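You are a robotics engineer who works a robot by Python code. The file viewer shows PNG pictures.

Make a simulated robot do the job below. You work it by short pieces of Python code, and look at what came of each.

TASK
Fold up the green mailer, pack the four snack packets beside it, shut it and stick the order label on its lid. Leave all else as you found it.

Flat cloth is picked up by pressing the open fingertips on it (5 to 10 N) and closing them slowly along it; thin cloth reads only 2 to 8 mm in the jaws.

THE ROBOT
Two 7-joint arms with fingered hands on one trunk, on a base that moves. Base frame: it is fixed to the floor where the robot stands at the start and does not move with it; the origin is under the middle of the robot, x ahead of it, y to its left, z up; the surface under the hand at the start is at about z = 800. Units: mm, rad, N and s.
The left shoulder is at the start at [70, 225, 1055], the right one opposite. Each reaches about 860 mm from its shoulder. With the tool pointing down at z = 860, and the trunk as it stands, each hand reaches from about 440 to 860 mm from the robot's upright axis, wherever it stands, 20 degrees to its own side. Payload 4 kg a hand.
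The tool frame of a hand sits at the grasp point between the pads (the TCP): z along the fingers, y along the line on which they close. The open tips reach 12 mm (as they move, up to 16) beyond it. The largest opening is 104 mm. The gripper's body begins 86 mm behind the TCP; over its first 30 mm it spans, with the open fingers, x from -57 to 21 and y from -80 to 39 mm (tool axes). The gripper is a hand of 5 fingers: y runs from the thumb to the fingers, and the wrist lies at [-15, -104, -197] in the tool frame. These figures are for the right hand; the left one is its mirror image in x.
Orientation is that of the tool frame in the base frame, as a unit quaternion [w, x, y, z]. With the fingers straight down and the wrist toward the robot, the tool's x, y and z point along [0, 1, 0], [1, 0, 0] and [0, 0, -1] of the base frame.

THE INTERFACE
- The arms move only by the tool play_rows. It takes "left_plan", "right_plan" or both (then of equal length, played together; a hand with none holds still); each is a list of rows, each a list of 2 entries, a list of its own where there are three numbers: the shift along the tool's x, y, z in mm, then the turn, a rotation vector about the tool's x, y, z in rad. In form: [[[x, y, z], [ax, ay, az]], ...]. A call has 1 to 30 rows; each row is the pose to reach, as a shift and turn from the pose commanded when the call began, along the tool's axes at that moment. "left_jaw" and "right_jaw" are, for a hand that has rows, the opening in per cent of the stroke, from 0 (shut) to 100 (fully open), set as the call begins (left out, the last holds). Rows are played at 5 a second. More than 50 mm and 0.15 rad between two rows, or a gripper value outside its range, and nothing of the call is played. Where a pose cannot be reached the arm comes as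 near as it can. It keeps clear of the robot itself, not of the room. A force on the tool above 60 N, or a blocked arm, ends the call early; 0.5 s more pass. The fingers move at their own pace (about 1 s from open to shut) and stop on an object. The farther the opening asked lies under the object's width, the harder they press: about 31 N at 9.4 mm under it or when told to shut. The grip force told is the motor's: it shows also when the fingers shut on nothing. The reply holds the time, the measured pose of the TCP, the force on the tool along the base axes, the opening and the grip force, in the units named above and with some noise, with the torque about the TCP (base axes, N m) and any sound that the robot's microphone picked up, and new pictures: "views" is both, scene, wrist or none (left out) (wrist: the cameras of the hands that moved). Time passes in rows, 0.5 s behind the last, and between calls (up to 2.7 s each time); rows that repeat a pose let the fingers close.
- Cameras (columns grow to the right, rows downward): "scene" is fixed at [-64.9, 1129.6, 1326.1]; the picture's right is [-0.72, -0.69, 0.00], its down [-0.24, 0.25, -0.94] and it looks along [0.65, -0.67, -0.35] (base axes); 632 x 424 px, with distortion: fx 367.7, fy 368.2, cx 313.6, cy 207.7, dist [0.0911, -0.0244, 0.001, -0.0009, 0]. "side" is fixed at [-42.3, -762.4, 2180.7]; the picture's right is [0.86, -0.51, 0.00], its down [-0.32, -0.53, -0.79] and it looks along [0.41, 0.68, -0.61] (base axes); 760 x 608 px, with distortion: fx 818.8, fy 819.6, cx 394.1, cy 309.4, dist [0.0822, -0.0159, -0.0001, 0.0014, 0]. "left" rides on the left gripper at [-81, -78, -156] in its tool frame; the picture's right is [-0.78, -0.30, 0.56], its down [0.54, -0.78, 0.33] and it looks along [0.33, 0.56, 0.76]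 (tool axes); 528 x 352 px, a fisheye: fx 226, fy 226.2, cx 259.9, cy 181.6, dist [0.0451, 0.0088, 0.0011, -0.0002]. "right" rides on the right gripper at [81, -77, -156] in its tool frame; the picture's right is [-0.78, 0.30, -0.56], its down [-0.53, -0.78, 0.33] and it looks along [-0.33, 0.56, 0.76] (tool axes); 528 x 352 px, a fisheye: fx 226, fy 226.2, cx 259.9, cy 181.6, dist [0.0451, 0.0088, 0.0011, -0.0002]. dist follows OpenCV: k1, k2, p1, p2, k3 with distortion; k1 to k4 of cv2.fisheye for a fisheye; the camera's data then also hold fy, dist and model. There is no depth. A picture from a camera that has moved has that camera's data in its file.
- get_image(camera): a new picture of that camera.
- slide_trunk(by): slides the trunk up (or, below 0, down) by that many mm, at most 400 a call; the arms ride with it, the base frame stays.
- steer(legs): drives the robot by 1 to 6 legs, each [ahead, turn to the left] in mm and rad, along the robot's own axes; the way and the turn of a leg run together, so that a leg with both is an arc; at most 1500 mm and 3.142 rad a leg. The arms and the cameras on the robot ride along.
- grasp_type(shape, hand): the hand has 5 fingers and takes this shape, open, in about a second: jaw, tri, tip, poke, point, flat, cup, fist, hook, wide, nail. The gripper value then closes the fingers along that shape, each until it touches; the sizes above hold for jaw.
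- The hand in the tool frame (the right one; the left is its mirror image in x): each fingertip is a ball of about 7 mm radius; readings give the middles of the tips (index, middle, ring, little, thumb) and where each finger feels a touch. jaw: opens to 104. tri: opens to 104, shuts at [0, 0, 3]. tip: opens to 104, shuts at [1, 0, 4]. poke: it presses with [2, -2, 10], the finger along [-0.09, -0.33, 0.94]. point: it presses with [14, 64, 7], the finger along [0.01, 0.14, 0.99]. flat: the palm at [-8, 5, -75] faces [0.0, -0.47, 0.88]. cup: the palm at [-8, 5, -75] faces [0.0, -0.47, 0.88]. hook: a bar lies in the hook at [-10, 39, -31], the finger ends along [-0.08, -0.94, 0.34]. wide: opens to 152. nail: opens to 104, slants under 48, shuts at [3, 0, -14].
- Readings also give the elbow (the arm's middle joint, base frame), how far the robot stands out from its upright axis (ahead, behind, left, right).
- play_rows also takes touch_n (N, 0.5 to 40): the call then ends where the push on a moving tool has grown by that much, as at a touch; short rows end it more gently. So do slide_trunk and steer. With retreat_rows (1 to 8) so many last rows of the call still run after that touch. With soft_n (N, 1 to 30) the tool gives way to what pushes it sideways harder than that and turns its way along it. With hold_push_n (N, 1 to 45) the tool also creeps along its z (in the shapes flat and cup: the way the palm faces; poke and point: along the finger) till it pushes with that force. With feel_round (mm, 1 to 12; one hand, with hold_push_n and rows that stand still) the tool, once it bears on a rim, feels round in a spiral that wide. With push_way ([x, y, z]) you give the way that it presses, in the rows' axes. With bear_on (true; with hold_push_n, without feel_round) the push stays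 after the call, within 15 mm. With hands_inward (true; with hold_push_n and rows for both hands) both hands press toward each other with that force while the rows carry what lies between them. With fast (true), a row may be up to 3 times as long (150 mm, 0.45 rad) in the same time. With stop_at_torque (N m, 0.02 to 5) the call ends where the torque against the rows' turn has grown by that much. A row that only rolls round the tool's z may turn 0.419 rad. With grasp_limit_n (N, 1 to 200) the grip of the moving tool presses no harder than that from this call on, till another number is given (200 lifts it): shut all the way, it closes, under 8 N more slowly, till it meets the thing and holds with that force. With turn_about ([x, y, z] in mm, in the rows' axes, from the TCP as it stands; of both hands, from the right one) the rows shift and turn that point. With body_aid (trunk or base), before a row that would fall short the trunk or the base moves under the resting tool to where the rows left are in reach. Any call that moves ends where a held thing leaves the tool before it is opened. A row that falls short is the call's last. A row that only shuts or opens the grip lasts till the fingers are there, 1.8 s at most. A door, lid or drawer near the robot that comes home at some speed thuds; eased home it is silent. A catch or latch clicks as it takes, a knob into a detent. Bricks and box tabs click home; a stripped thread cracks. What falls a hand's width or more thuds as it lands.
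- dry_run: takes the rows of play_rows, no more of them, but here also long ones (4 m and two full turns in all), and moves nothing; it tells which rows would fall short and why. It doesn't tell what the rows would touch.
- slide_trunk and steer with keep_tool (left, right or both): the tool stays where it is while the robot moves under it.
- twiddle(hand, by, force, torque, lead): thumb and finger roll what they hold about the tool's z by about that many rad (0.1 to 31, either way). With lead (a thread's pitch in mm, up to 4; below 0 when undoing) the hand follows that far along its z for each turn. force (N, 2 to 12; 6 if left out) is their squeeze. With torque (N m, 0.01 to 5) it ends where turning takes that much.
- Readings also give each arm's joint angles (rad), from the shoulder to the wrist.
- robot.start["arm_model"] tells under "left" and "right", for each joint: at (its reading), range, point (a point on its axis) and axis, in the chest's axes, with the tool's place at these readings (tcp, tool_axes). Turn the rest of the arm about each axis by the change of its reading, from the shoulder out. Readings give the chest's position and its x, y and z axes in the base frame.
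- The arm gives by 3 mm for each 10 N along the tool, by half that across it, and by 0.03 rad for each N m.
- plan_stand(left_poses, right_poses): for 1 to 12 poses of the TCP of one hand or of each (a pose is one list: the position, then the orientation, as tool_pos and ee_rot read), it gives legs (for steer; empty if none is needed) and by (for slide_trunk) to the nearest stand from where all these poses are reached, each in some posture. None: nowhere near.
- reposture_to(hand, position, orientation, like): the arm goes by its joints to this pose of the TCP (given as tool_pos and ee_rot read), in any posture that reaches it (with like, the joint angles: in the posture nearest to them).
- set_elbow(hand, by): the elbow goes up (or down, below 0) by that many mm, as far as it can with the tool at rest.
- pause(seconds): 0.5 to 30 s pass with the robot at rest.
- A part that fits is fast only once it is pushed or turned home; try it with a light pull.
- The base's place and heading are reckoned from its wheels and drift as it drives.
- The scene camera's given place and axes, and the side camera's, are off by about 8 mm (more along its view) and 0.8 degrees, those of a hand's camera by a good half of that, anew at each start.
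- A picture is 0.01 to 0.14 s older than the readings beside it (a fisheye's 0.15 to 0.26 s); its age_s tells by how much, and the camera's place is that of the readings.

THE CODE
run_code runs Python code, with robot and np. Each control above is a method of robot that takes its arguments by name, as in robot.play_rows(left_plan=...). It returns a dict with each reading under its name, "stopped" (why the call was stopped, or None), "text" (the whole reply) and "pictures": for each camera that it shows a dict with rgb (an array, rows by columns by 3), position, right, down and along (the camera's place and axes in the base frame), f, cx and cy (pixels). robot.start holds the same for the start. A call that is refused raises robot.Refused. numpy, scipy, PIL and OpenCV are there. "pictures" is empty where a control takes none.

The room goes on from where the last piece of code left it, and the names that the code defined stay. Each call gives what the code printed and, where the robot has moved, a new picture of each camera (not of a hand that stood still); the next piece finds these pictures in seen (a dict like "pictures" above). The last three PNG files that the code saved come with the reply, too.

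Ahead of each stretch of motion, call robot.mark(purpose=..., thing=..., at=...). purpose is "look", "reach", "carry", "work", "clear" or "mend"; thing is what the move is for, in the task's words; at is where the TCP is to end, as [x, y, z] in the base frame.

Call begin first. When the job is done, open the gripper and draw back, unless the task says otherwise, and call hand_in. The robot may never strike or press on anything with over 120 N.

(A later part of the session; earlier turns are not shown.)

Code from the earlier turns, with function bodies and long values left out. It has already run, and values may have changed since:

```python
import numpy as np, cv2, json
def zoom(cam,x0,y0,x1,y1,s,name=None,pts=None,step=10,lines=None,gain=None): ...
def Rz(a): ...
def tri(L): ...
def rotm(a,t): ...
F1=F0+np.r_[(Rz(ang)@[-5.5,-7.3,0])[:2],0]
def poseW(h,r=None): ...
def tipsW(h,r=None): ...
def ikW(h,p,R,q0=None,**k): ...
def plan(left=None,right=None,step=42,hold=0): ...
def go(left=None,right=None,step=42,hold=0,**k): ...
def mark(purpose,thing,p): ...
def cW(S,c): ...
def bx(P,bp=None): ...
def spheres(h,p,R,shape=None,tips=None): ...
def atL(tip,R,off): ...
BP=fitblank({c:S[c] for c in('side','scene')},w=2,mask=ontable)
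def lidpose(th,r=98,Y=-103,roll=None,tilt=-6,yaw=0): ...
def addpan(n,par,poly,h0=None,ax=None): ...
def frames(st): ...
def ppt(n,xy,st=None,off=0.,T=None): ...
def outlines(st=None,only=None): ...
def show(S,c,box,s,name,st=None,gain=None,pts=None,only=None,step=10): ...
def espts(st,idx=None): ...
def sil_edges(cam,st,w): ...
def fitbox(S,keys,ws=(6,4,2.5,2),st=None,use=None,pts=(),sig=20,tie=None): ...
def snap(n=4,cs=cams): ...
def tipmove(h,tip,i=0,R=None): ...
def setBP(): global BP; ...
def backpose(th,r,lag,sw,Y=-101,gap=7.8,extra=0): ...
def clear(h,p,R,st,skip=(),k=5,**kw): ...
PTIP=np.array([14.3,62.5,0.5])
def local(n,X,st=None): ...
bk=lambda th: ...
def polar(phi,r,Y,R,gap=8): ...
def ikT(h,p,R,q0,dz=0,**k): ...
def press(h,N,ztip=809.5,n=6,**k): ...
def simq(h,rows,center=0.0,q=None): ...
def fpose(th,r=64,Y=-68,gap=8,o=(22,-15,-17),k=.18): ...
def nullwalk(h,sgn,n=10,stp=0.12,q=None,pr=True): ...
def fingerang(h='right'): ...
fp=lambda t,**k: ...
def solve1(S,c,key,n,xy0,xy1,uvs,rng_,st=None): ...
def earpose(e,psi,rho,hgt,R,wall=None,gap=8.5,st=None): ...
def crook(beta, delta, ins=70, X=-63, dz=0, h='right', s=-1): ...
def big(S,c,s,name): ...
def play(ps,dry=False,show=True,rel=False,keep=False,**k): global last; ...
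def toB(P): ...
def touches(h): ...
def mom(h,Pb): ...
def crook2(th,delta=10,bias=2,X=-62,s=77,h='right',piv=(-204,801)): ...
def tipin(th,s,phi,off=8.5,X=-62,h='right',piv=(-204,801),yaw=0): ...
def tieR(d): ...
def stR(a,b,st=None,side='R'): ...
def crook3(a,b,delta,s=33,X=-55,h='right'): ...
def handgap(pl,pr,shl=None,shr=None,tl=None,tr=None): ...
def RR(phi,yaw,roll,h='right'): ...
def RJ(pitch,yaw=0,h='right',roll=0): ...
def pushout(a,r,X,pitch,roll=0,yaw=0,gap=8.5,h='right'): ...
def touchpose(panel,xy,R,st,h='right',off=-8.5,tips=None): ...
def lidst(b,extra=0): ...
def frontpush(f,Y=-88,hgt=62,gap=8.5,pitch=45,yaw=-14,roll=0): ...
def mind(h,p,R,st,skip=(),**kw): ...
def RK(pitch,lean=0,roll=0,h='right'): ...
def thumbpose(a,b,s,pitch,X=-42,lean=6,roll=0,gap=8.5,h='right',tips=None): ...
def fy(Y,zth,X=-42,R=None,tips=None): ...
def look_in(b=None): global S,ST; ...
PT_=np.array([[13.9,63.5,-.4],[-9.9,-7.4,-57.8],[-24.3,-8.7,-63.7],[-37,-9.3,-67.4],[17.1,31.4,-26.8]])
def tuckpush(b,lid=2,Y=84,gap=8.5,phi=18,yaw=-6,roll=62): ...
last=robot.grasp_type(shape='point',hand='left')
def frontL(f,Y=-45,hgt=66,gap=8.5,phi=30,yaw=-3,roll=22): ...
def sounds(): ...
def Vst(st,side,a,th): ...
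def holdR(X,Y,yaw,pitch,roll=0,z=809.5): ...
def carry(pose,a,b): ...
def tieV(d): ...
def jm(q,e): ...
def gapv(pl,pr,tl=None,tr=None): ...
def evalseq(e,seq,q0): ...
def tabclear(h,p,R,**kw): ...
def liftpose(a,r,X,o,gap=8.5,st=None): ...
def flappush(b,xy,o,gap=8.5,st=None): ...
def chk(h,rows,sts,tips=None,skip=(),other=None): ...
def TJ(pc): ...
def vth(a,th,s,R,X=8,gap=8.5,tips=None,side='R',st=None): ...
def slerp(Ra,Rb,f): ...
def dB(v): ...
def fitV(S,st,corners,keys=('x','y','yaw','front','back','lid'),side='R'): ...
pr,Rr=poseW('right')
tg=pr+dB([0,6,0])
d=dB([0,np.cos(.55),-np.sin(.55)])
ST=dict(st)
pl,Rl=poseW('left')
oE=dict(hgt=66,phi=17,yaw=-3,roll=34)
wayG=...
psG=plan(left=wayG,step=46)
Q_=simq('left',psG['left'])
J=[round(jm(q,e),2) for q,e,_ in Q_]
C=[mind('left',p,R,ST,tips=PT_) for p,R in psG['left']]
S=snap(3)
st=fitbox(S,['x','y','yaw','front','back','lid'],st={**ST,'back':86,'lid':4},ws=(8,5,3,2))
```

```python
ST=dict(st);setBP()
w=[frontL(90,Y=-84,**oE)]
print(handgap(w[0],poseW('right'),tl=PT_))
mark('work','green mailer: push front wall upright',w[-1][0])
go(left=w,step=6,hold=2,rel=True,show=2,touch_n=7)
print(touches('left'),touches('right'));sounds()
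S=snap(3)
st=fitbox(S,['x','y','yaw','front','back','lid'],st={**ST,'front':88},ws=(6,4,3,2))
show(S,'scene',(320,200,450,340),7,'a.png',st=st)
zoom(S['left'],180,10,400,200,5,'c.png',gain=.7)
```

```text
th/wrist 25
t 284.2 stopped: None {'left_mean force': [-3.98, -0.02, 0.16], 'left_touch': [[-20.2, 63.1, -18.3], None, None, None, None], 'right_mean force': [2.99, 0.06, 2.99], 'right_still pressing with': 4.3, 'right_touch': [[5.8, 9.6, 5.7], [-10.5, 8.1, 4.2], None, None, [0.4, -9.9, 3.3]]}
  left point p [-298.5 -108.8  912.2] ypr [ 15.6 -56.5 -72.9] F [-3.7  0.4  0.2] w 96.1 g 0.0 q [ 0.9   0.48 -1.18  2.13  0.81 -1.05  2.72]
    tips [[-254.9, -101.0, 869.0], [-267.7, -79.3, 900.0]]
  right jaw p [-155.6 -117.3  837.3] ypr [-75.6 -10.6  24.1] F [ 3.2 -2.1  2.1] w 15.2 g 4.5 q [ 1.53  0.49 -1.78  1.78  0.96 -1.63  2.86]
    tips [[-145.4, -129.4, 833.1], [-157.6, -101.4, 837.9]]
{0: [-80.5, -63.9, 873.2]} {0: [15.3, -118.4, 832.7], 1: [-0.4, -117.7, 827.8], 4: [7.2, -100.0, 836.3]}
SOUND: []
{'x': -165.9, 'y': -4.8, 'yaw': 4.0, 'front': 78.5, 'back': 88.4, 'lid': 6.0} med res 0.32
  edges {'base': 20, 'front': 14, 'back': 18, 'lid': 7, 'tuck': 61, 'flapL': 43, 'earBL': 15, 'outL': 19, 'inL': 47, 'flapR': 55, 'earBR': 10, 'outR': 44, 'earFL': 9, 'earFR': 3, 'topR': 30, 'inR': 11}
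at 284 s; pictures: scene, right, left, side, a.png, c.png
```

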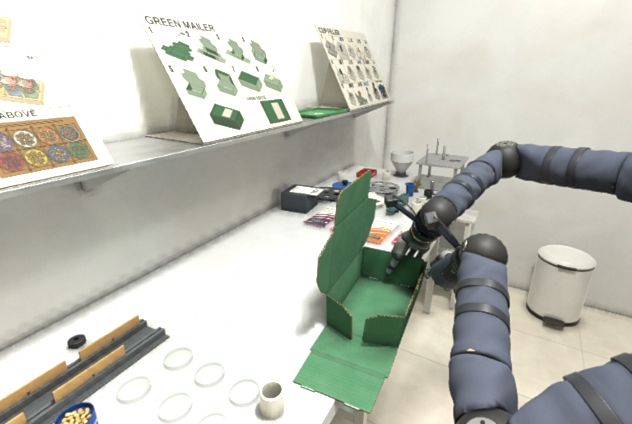

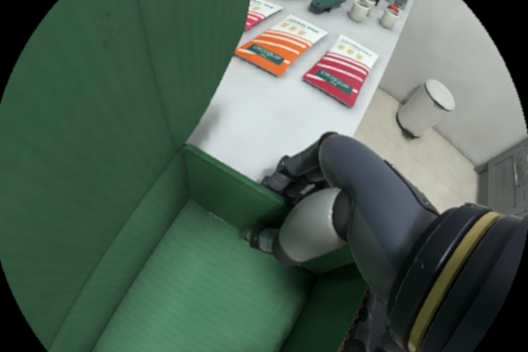

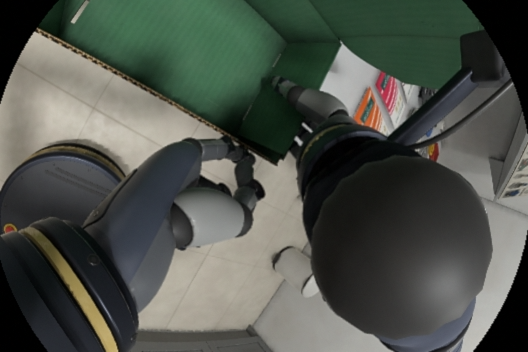

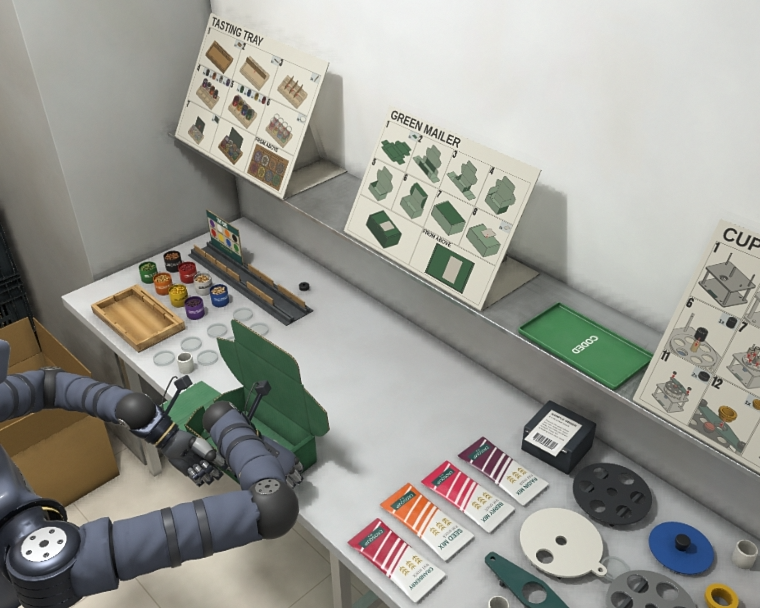

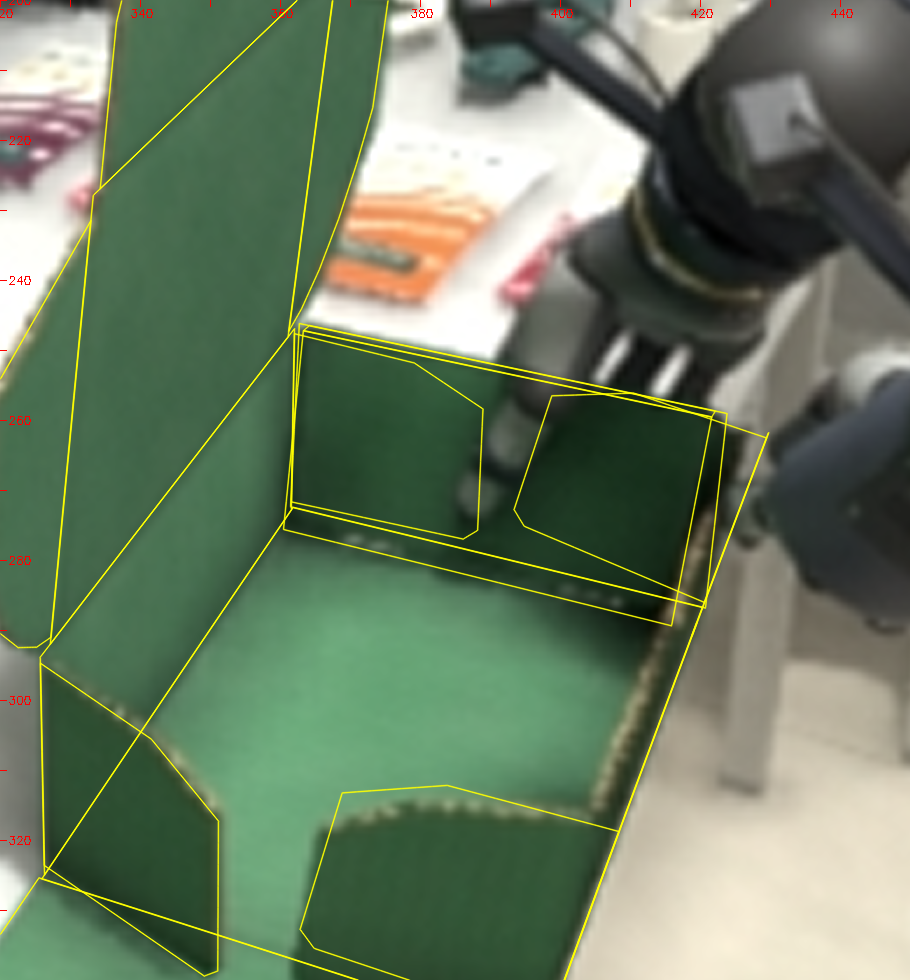

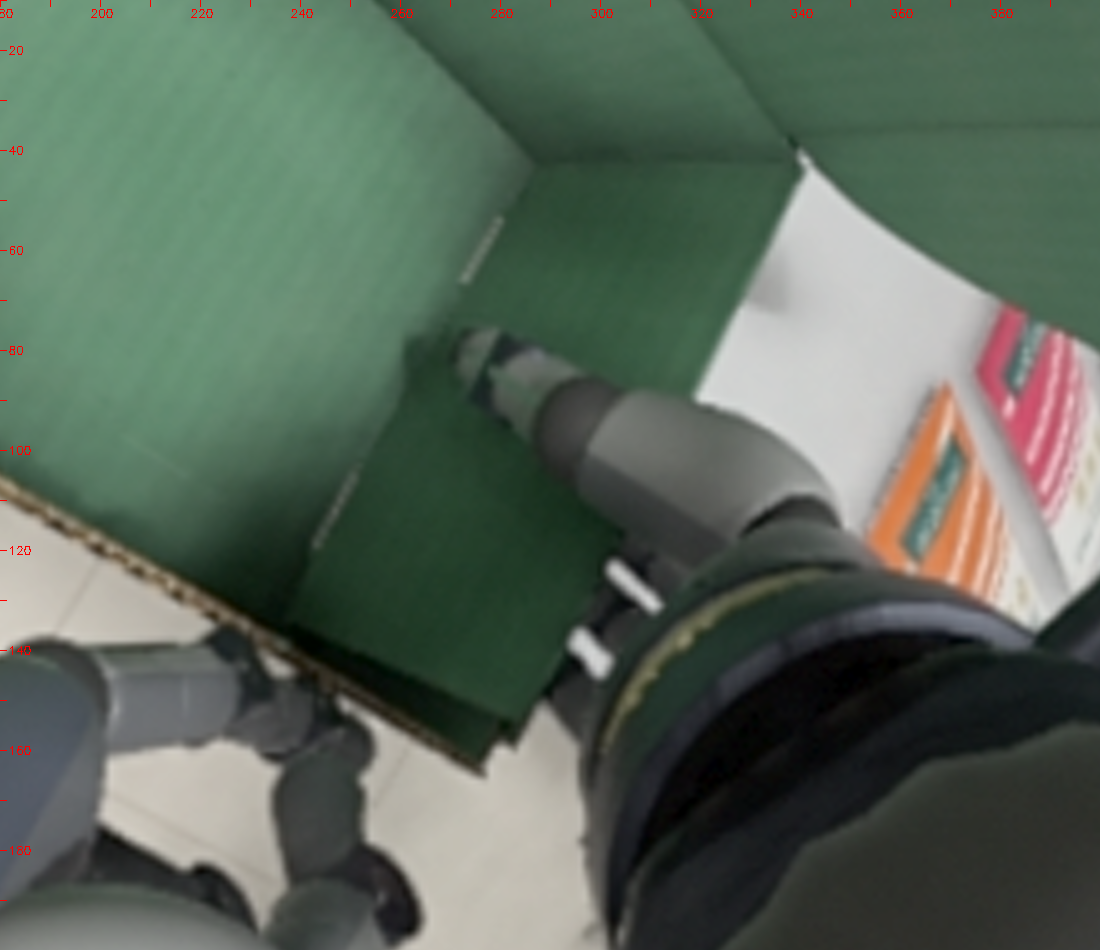

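```python
st['front']=84;ST=dict(st);setBP()
pr,Rr=poseW('right')
mark('mend','green mailer: ease the right inner wall',pr+dB([0,2,0]))
d=dB([0,np.cos(.45),-np.sin(.45)])
play({'right':[(pr+dB([0,1.5,0]),Rr)]*7},rel=True,show=2,right_jaw=0,grasp_limit_n=2.8,hold_push_n=2.6,push_way=[float(v) for v in Rr.T@d],bear_on=True)
print(touches('right'),toB(tipsW('right')).round(0),mom('right',[0,-120.5,802]),(np.array(last['right_mean force'])@Rz(F1[2])@Rz(BP[2])).round(2));sounds()
S=snap(3)
st=fitbox(S,['x','y','yaw','back','lid'],st=ST,ws=(6,4,3,2))
zoom(S['left'],180,10,400,200,5,'c.png',gain=.7)
for yw,Y in ((-3,-84),(-10,-90),(-14,-95)):
    p,R=frontL(90,Y=Y,hgt=68,phi=15,yaw=yw,roll=38);q,e,_,_=ikW('left',p,R);print(yw,Y,q,handgap((p,R),poseW('right'),tl=PT_),clear('left',p,R,{**st,'front':90},tips=PT_,k=3))
```

```text
t 286.0 stopped: None {'left_mean force': [-4.18, -0.05, -0.36], 'left_touch': [[-21.9, 64.4, -16.7], None, None, None, None], 'right_mean force': [3.15, -0.64, 2.57], 'right_still pressing with': 2.6, 'right_touch': [[7.3, 10.1, 5.9], [-10.0, 9.2, 4.7], None, None, [-0.5, -10.4, 1.7]]}
  left point p [-298.2 -108.6  911.9] ypr [ 15.7 -56.5 -72.7] F [-3.2  0.7 -1. ] w 0.0 g 0.1 q [ 0.9   0.48 -1.18  2.13  0.81 -1.05  2.72]
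    tips [[-252.8, -100.3, 866.8], [-267.4, -79.1, 899.8]]
  right jaw p [-156.3 -116.1  836.3] ypr [-75.5 -10.6  24.1] F [ 1.9 -1.5  1.7] w 16.6 g 2.5 q [ 1.53  0.49 -1.78  1.78  0.96 -1.63  2.87]
    tips [[-145.8, -128.8, 832.0], [-158.3, -100.2, 836.9]]
{0: [12.5, -119.3, 832.1], 1: [-3.9, -120.3, 826.4], 4: [0.1, -101.2, 836.5]} [[  11. -125.  832.]
 [  -4. -125.  826.]
 [ -20. -128.  822.]
 [ -39. -129.  828.]
 [   1.  -96.  837.]] [ 0.07  0.09 -0.06] [ 2.81 -1.56  2.57]
SOUND: []
{'x': -163.8, 'y': -3.9, 'yaw': 3.5, 'back': 88.2, 'lid': 6.1} med res 0.35
  edges {'base': 32, 'back': 18, 'lid': 6, 'tuck': 60, 'flapL': 43, 'earBL': 15, 'outL': 19, 'inL': 48, 'flapR': 54, 'earBR': 9, 'outR': 43, 'front': 37, 'earFL': 5, 'earFR': 10, 'topR': 29, 'inR': 10}
-3 -84 [ 0.62  0.39 -0.86  2.1   0.85 -1.17  2.31] thtip/wrist 25 f0/front 1 tip0/front 1 tip0/inR 19
-10 -90 [ 0.48  0.25 -0.79  2.15  0.6  -1.29  2.34] thtip/wrist 24 tip0/front 2 f0/front 4 tip0/inR 14
-14 -95 [ 0.42  0.17 -0.78  2.16  0.45 -1.33  2.35] thtip/wrist 23 tip0/front 2 f0/front 5 tip0/inR 11
at 286 s; pictures: scene, left, side, c.png
```

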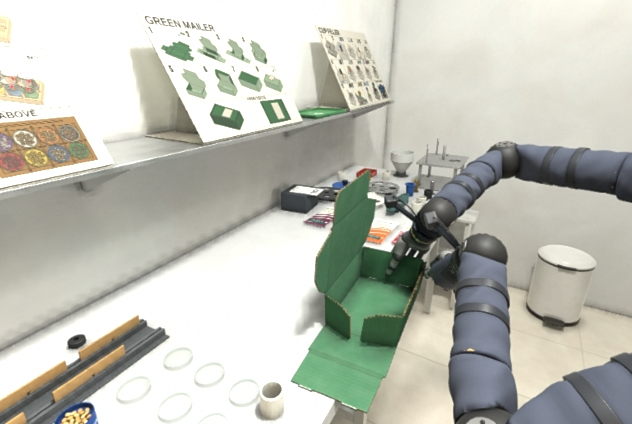

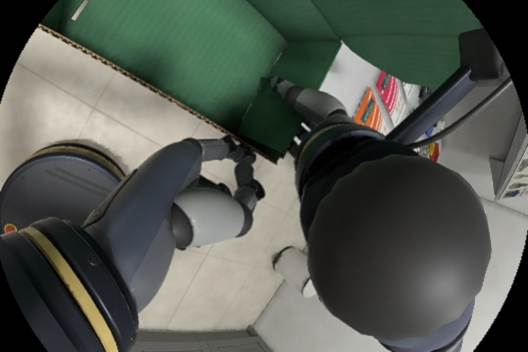

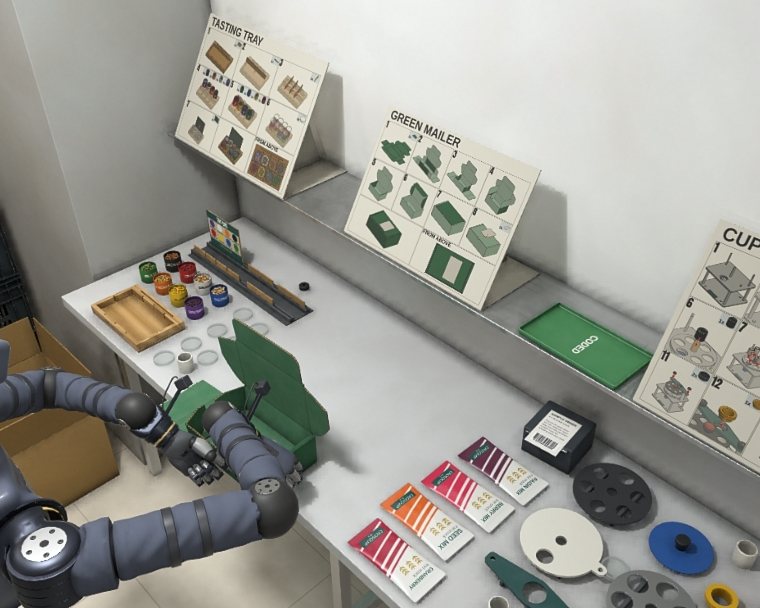

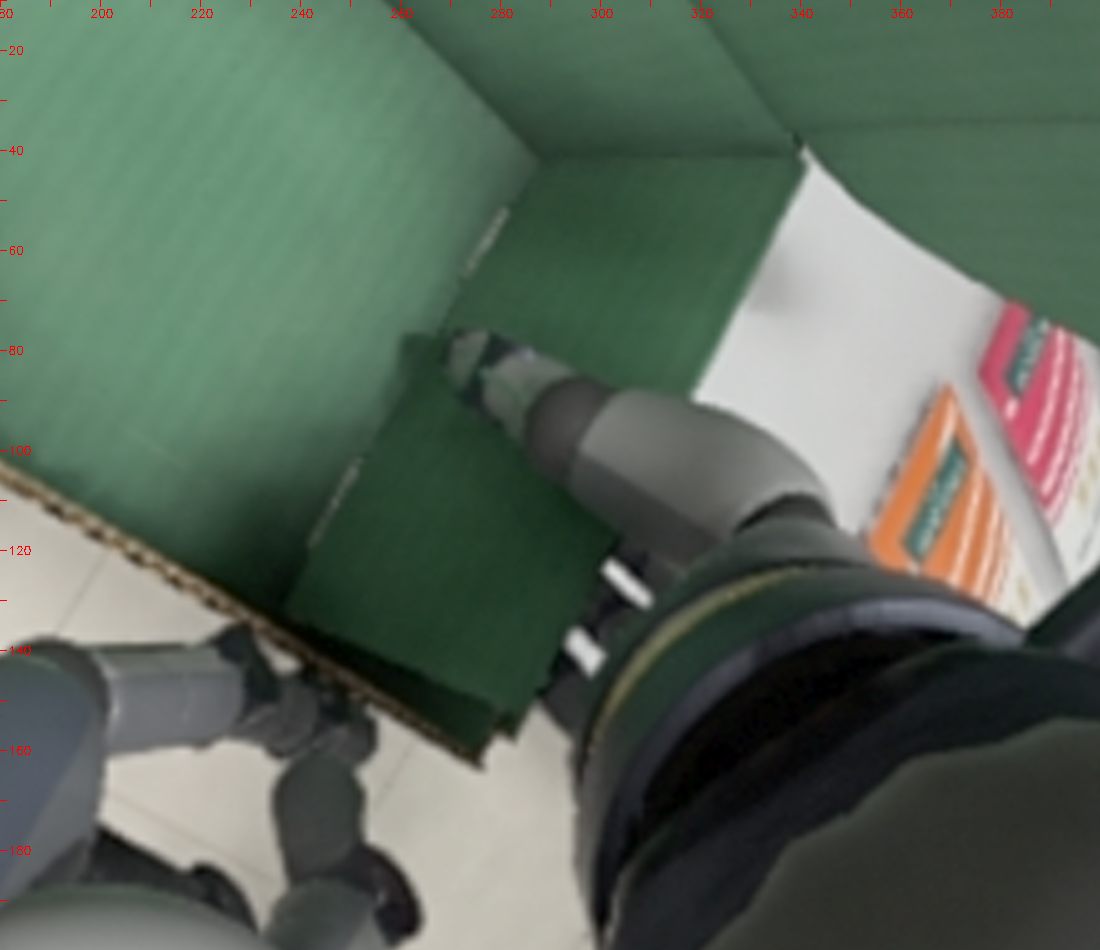

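```python
ST=dict(st);setBP()
pr,Rr=poseW('right')
mark('mend','green mailer: ease the right inner wall',pr+dB([0,2,0]))
d=dB([0,np.cos(.3),-np.sin(.3)])
play({'right':[(pr+dB([0,1.,0]),Rr)]*7},rel=True,show=2,right_jaw=0,grasp_limit_n=1,hold_push_n=1.7,push_way=[float(v) for v in Rr.T@d],bear_on=True)
print(touches('right'),toB(tipsW('right')).round(0),mom('right',[0,-120.5,802]),(np.array(last['right_mean force'])@Rz(F1[2])@Rz(BP[2])).round(2));sounds()
S=snap(3)
st=fitbox(S,['x','y','yaw','back','lid'],st=ST,ws=(6,4,3,2))
zoom(S['left'],180,10,400,200,5,'c.png',gain=.7)
```

```text
t 287.6 stopped: None {'left_mean force': [-2.4, 0.04, -0.06], 'left_touch': [[-21.6, 63.6, -16.2], None, None, None, None], 'right_mean force': [1.88, -0.04, 1.08], 'right_still pressing with': 1.7, 'right_touch': [[7.3, 10.7, 5.9], [-9.9, 10.6, 5.5], None, None, [0.3, -10.7, 3.0]]}
  left point p [-297.  -109.1  911.7] ypr [ 15.4 -56.3 -73.1] F [-1.8  0.   0.2] w 0.0 g 0.1 q [ 0.91  0.48 -1.17  2.12  0.81 -1.05  2.72]
    tips [[-251.9, -101.4, 867.6], [-266.2, -79.6, 899.6]]
  right jaw p [-157.8 -113.7  834.9] ypr [-75.5 -10.7  24. ] F [ 1.7 -1.9  1.7] w 17.6 g 1.2 q [ 1.53  0.48 -1.78  1.78  0.96 -1.64  2.87]
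    tips [[-146.6, -127.8, 830.2], [-159.6, -95.5, 835.7]]
{0: [10.2, -118.1, 830.5], 1: [-5.6, -119.8, 824.0], 4: [-1.3, -98.8, 834.3]} [[  10. -125.  830.]
 [  -6. -125.  825.]
 [ -22. -128.  821.]
 [ -42. -128.  826.]
 [  -1.  -92.  836.]] [ 0.03  0.02 -0.01] [ 1.79 -0.59  1.08]
SOUND: []
{'x': -162.7, 'y': -3.4, 'yaw': 3.4, 'back': 84.1, 'lid': 5.8} med res 0.31
  edges {'base': 40, 'back': 18, 'lid': 6, 'tuck': 73, 'flapL': 44, 'earBL': 15, 'inL': 47, 'flapR': 45, 'earBR': 16, 'outR': 44, 'front': 37, 'earFL': 5, 'outL': 18, 'earFR': 3, 'topR': 29, 'inR': 10}
at 288 s; pictures: scene, side, c.png
```

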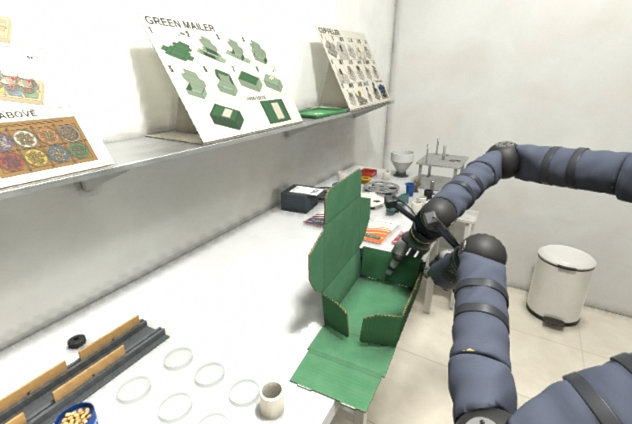

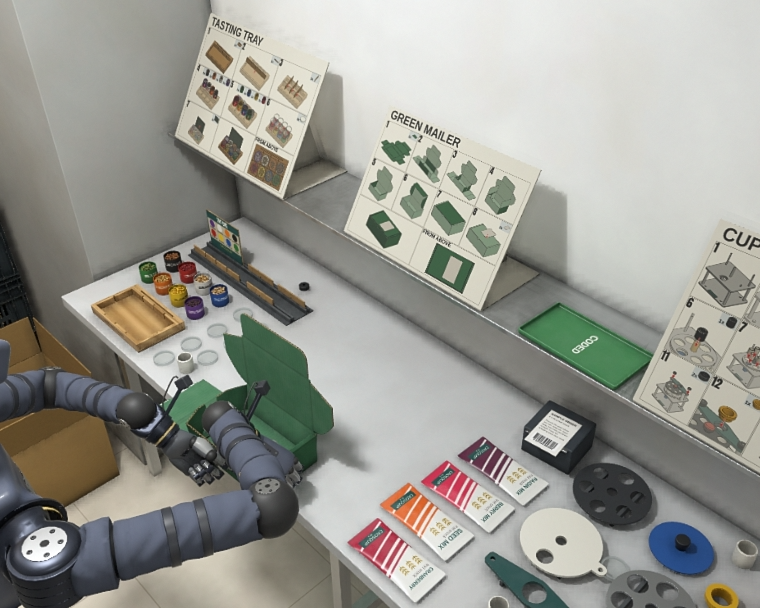

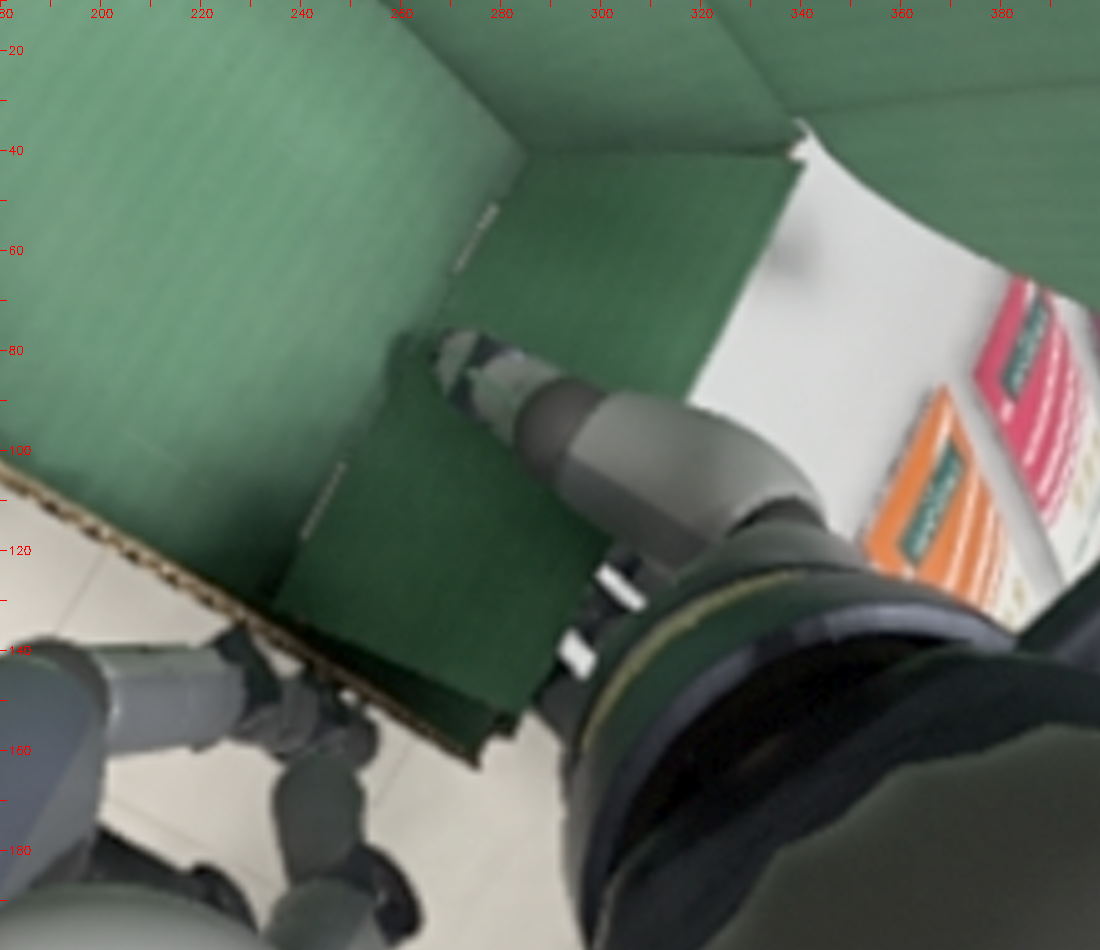

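```python
ST=dict(st);setBP()
S=snap(8)
zoom(S['left'],225,115,305,180,14,'a.png',gain=.5,step=5)
zoom(S['left'],310,20,360,60,18,'b.png',gain=.6,step=5)
zoom(S['scene'],395,245,440,350,10,'c.png',gain=.55,step=5)
```

```text
at 288 s; pictures: a.png, b.png, c.png
```

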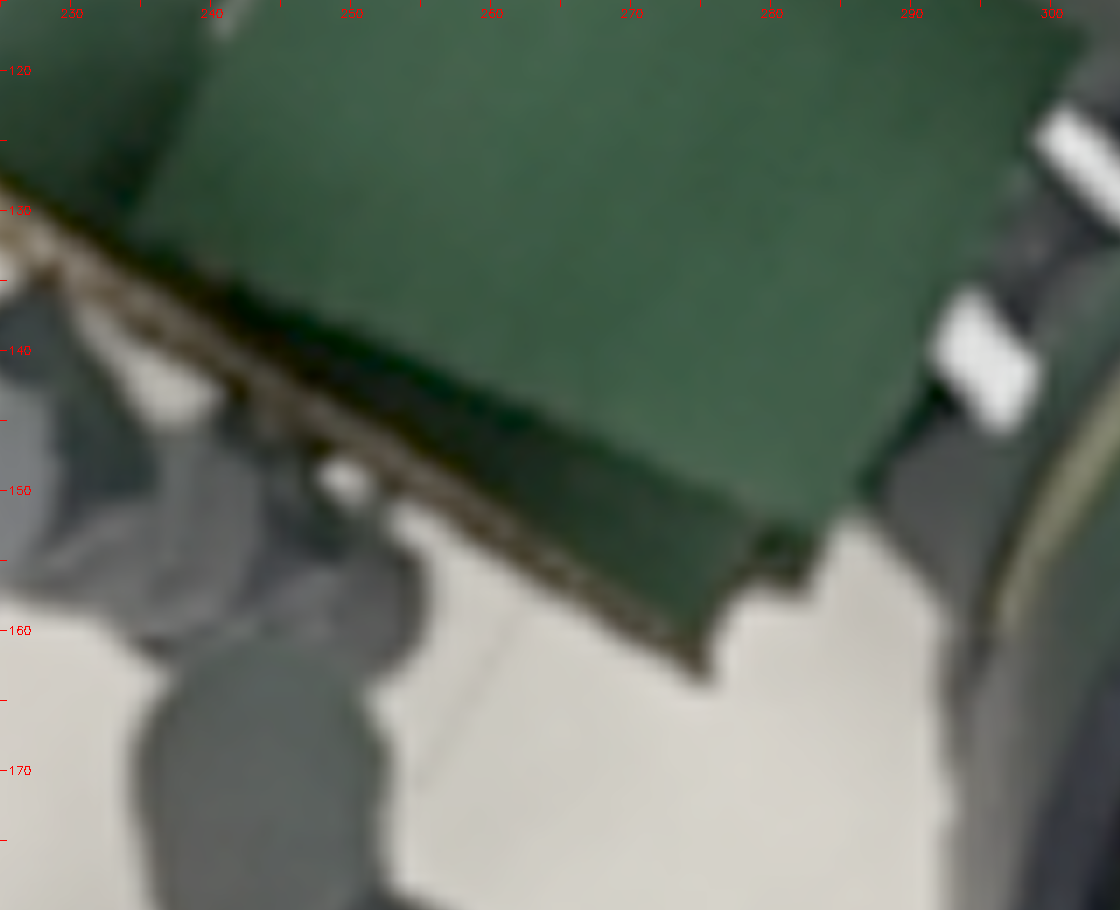

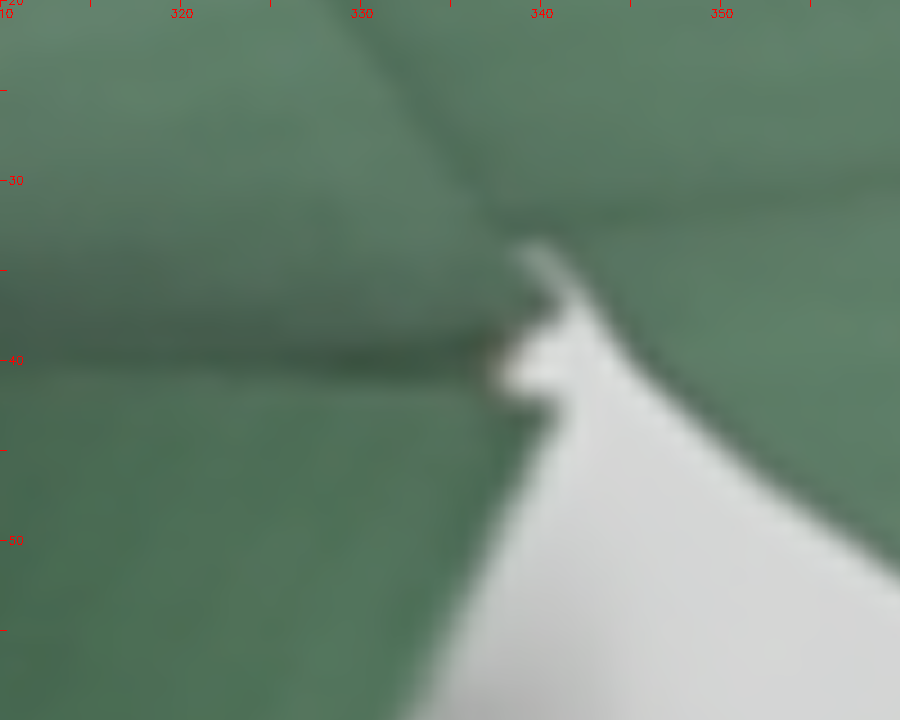

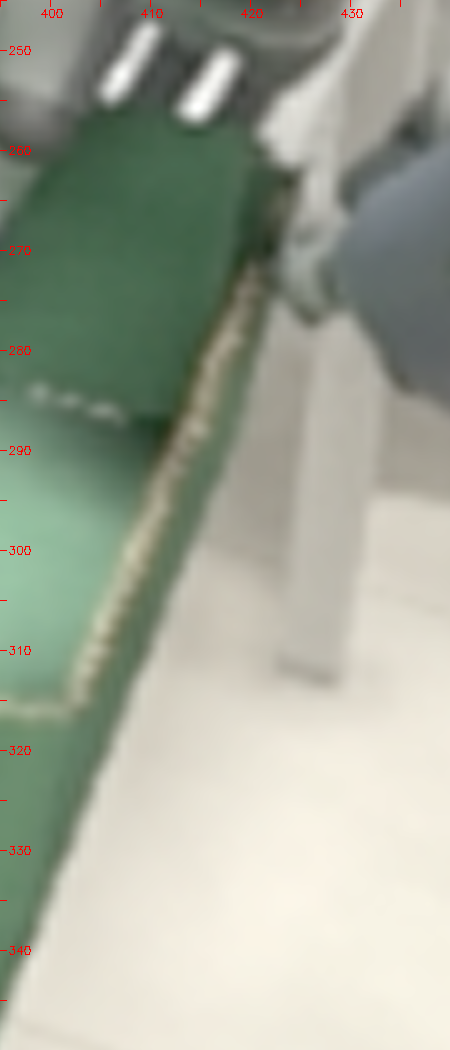

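```python
zoom(S['left'],20,0,360,180,3.5,'a.png',gain=.6,step=10)
zoom(S['right'],150,120,380,330,5,'b.png',gain=.55,step=10)
st2=fitbox(S,['x','y','yaw','back','lid'],st={**ST,'front':85.3,'outR':90,'topR':83,'inR':83},ws=(4,3,2))
show(S,'scene',(345,235,435,300),12,'c.png',st=st2,gain=.55,only=['inR','back'])
```

```text
{'x': -162.8, 'y': -3.5, 'yaw': 3.4, 'back': 84.1, 'lid': 5.8} med res 0.32
  edges {'base': 39, 'front': 40, 'back': 18, 'lid': 6, 'tuck': 73, 'flapL': 44, 'earBL': 15, 'inL': 47, 'flapR': 47, 'earBR': 16, 'outR': 44, 'earFL': 3, 'outL': 18, 'earFR': 5, 'topR': 28, 'inR': 10}
at 288 s; pictures: a.png, b.png, c.png
```

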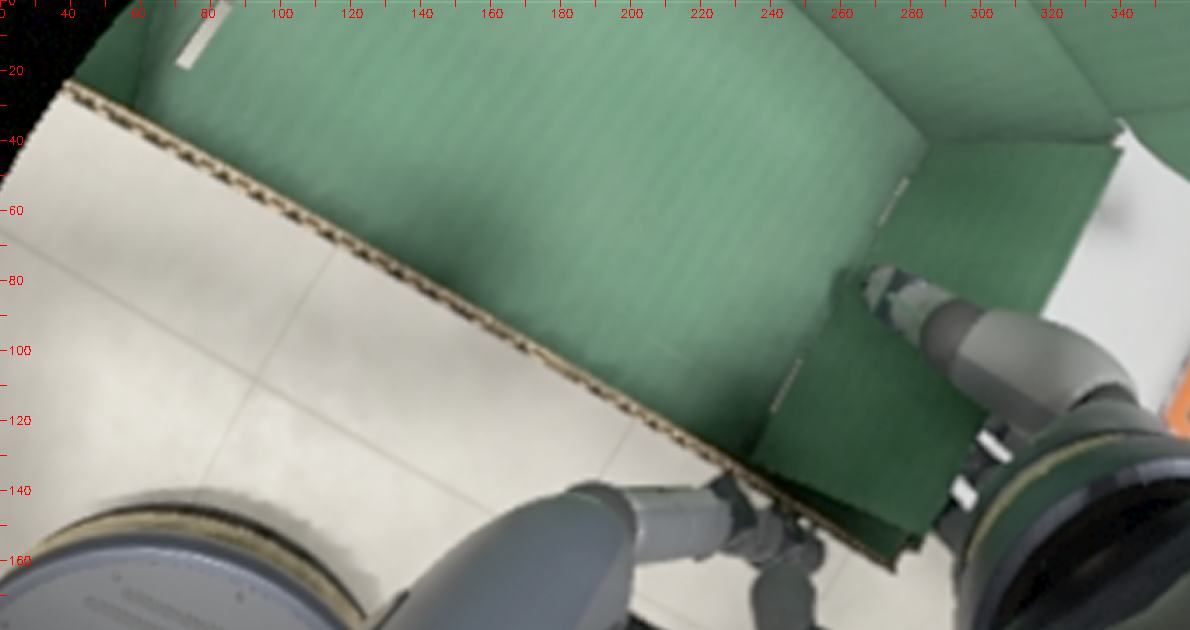

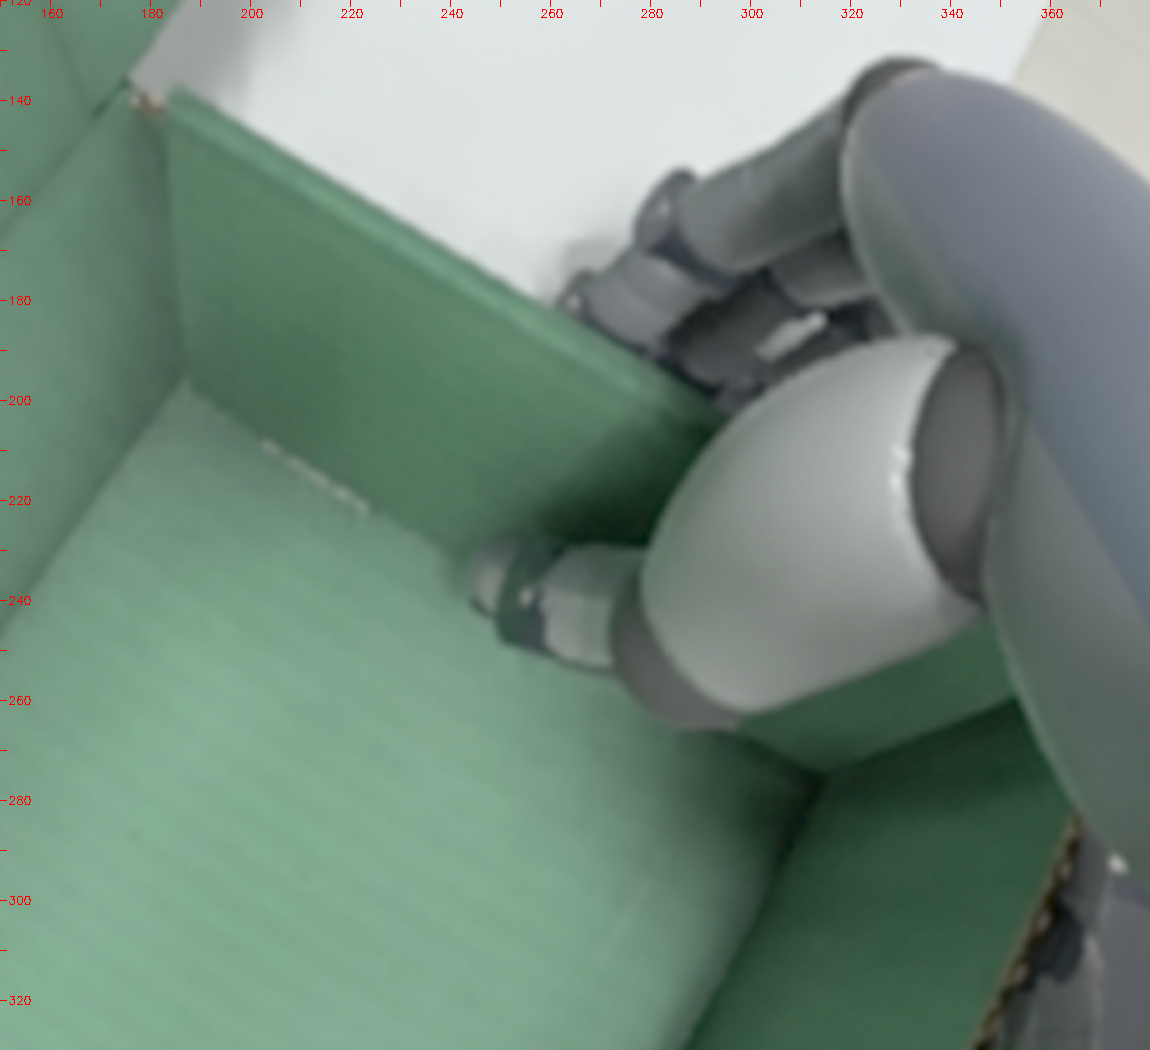

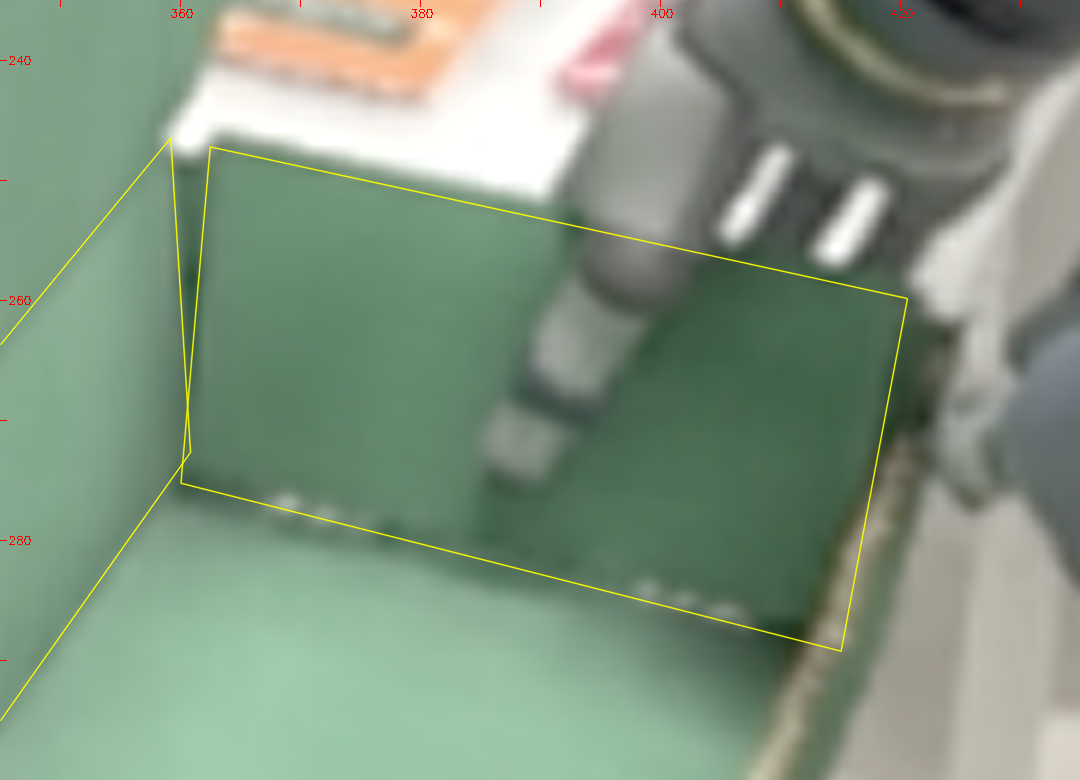

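```python
cl,cr=cW(S,'left'),cW(S,'right')
L={'tip':((270.5,82),(250,236)),'IP':((275.5,84),(255,239)),'MP':((291.5,96.5),(285,249)),'bulge':((310,103),(308,226)),
   'tabA':((279,51),(202.5,208.5)),'tabB':((271,64),(224,222)),'botBack':((285,40.5),(187.5,197.5)),'botFront':((234,131),(315,275)),
   'topBackOut':((341,43),(185,137.5)),'topBackIn':((337.5,41.5),(183,144)),'backwallTop':((341.5,37),(175,136.5)),'lidcrease':((337.5,32),(169,143))}
for k,(a,b) in L.items():
    X,r=tri([(cl,np.array(a,float)),(cr,np.array(b,float))]);print(k,toB(X).round(1),r)
print(toB(tipsW('right'))[4],toB(cl['position']),toB(cr['position']))
n,P,r=spheres('right',*poseW('right'))
for a,b,c in zip(n,toB(P),r):
    if a.startswith('th'): print(a,b.round(0),round(c))
```

```text
tip [ -2.1 -96.6 824.7] [array([-0.1, -0.6]), array([ 0.7, -0.2])]
IP [ -7.  -94.2 840.1] [array([-0.2, -0.8]), array([ 1.1, -0.3])]
MP [-25.2 -91.4 881. ] [array([-0.2, -0.6]), array([ 0.9, -0.3])]
bulge [ -26.  -103.9  898.4] [array([1., 2.]), array([-3.4,  1.6])]
tabA [ 52.6 -98.  801. ] [array([-0. , -0.2]), array([ 0.3, -0. ])]
tabB [ 27.3 -97.3 803.3] [array([0.1, 0.5]), array([-0.6,  0.2])]
botBack [ 73.2 -98.8 798.8] [array([0. , 0.1]), array([-0.1,  0. ])]
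botFront [-74.9 -97.5 807.1] [array([0.3, 0.7]), array([-0.9,  0.4])]
topBackOut [  78.1 -122.1  876.5] [array([0. , 0.3]), array([-0.5,  0.1])]
topBackIn [  76.6 -117.7  874.5] [array([0. , 0.2]), array([-0.3,  0.1])]
backwallTop [  85.5 -118.9  875.9] [array([0. , 0.3]), array([-0.5,  0.1])]
lidcrease [  88.1 -112.9  872.3] [array([-0. ,  0.6]), array([-1. ,  0.1])]
[ -2.39 -92.05 835.69] [-109.65   37.12 1047.83] [  -1.86  -62.71 1021.13]
th [ -48. -100.  925.] 19
th [-40. -99. 910.] 17
th [-33. -98. 896.] 14
th [-26. -96. 882.] 12
th [-26. -96. 882.] 10
th [-19. -95. 869.] 9
th [-12. -94. 855.] 8
thtip [-12. -94. 855.] 8
thtip [ -7. -93. 845.] 8
thtip [ -2. -92. 836.] 7
at 288 s; pictures: none, as the robot has not moved
```

```python
ST=dict(st2);setBP()
pr,Rr=poseW('right');piv=tipsW('right')[0]
ax=dB([1,0,0])
def rollabout(p,R,piv,ax,deg):
    M=rotm(ax,np.radians(deg));return piv+M@(p-piv),M@R
t=rollabout(pr,Rr,piv,ax,7);print(toB(t[0]+np.array(last['right_fingertips'])@t[1].T).round(1),toB(tipsW('right')).round(1))
rows=[rollabout(pr+dB([0,-4,0])*min(1,f*2),Rr,piv+dB([0,-4,0])*min(1,f*2),ax,7*f) for f in (.25,.5,.75,1,1,1)]
mark('work','green mailer: press right inner wall out against the ears',rows[-1][0])
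play({'right':rows},rel=True,show=2,right_jaw=0,grasp_limit_n=200)
print(touches('right'),toB(tipsW('right')).round(0),mom('right',[0,-120.5,802]));sounds()
S=snap(3)
st=fitbox(S,['x','y','yaw','roll','z','back','lid'],st={**ST,'inR':90,'topR':88},ws=(8,5,3,2))
zoom(S['left'],180,10,400,200,5,'a.png',gain=.6)
zoom(S['right'],150,120,380,330,5,'b.png',gain=.55,step=10)
```

```text
[[   8.8 -125.1  830.2]
 [  -7.  -124.9  824.9]
 [ -22.7 -127.5  820.6]
 [ -42.4 -127.6  825.9]
 [  -2.3  -92.9  839.7]] [[   8.8 -125.1  830.2]
 [  -7.  -125.5  824.9]
 [ -22.7 -128.7  821. ]
 [ -42.4 -128.1  826.3]
 [  -2.3  -92.   835.7]]
t 288.9 stopped: None {'left_mean force': [-0.14, -0.34, -0.07], 'left_touch': [[-21.7, 63.6, -18.2], None, None, None, None], 'right_mean force': [0.4, 0.18, 0.34], 'right_touch': [[7.7, 6.3, 4.2], [-12.8, 5.8, 6.1], None, None, [0.4, -5.0, -0.6]]}
  left point p [-296.8 -109.2  911.8] ypr [ 15.3 -56.1 -73.1] F [ 0.3  0.2 -0.2] w 0.0 g 0.0 q [ 0.91  0.48 -1.18  2.12  0.81 -1.05  2.72]
    tips [[-251.9, -101.1, 867.5], [-265.8, -79.8, 899.8]]
  right jaw p [-156.  -118.4  836.3] ypr [-75.4 -17.4  25.3] F [0.7 0.5 0.6] w 10.2 g 21.3 q [ 1.51  0.57 -1.74  1.82  0.97 -1.54  2.86]
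    tips [[-145.7, -125.4, 833.5], [-158.2, -108.3, 837.3]]
{0: [9.7, -119.2, 833.9], 1: [-8.4, -119.1, 824.1], 4: [-0.8, -110.6, 838.5]} [[  10. -123.  833.]
 [  -8. -124.  827.]
 [ -23. -127.  822.]
 [ -41. -130.  826.]
 [  -2. -105.  837.]] [-0.14  0.04 -0.04]
SOUND: []
{'x': -170.3, 'y': -4.7, 'yaw': 6.8, 'roll': 1.9, 'z': 806.0, 'back': 82.8, 'lid': 3.9} med res 0.31
  edges {'base': 26, 'front': 25, 'back': 19, 'lid': 5, 'tuck': 72, 'flapL': 45, 'earBL': 16, 'outL': 18, 'inL': 38, 'flapR': 52, 'earBR': 15, 'outR': 40, 'earFL': 7, 'earFR': 2, 'topR': 27, 'inR': 7}
at 289 s; pictures: scene, right, side, a.png, b.png
```

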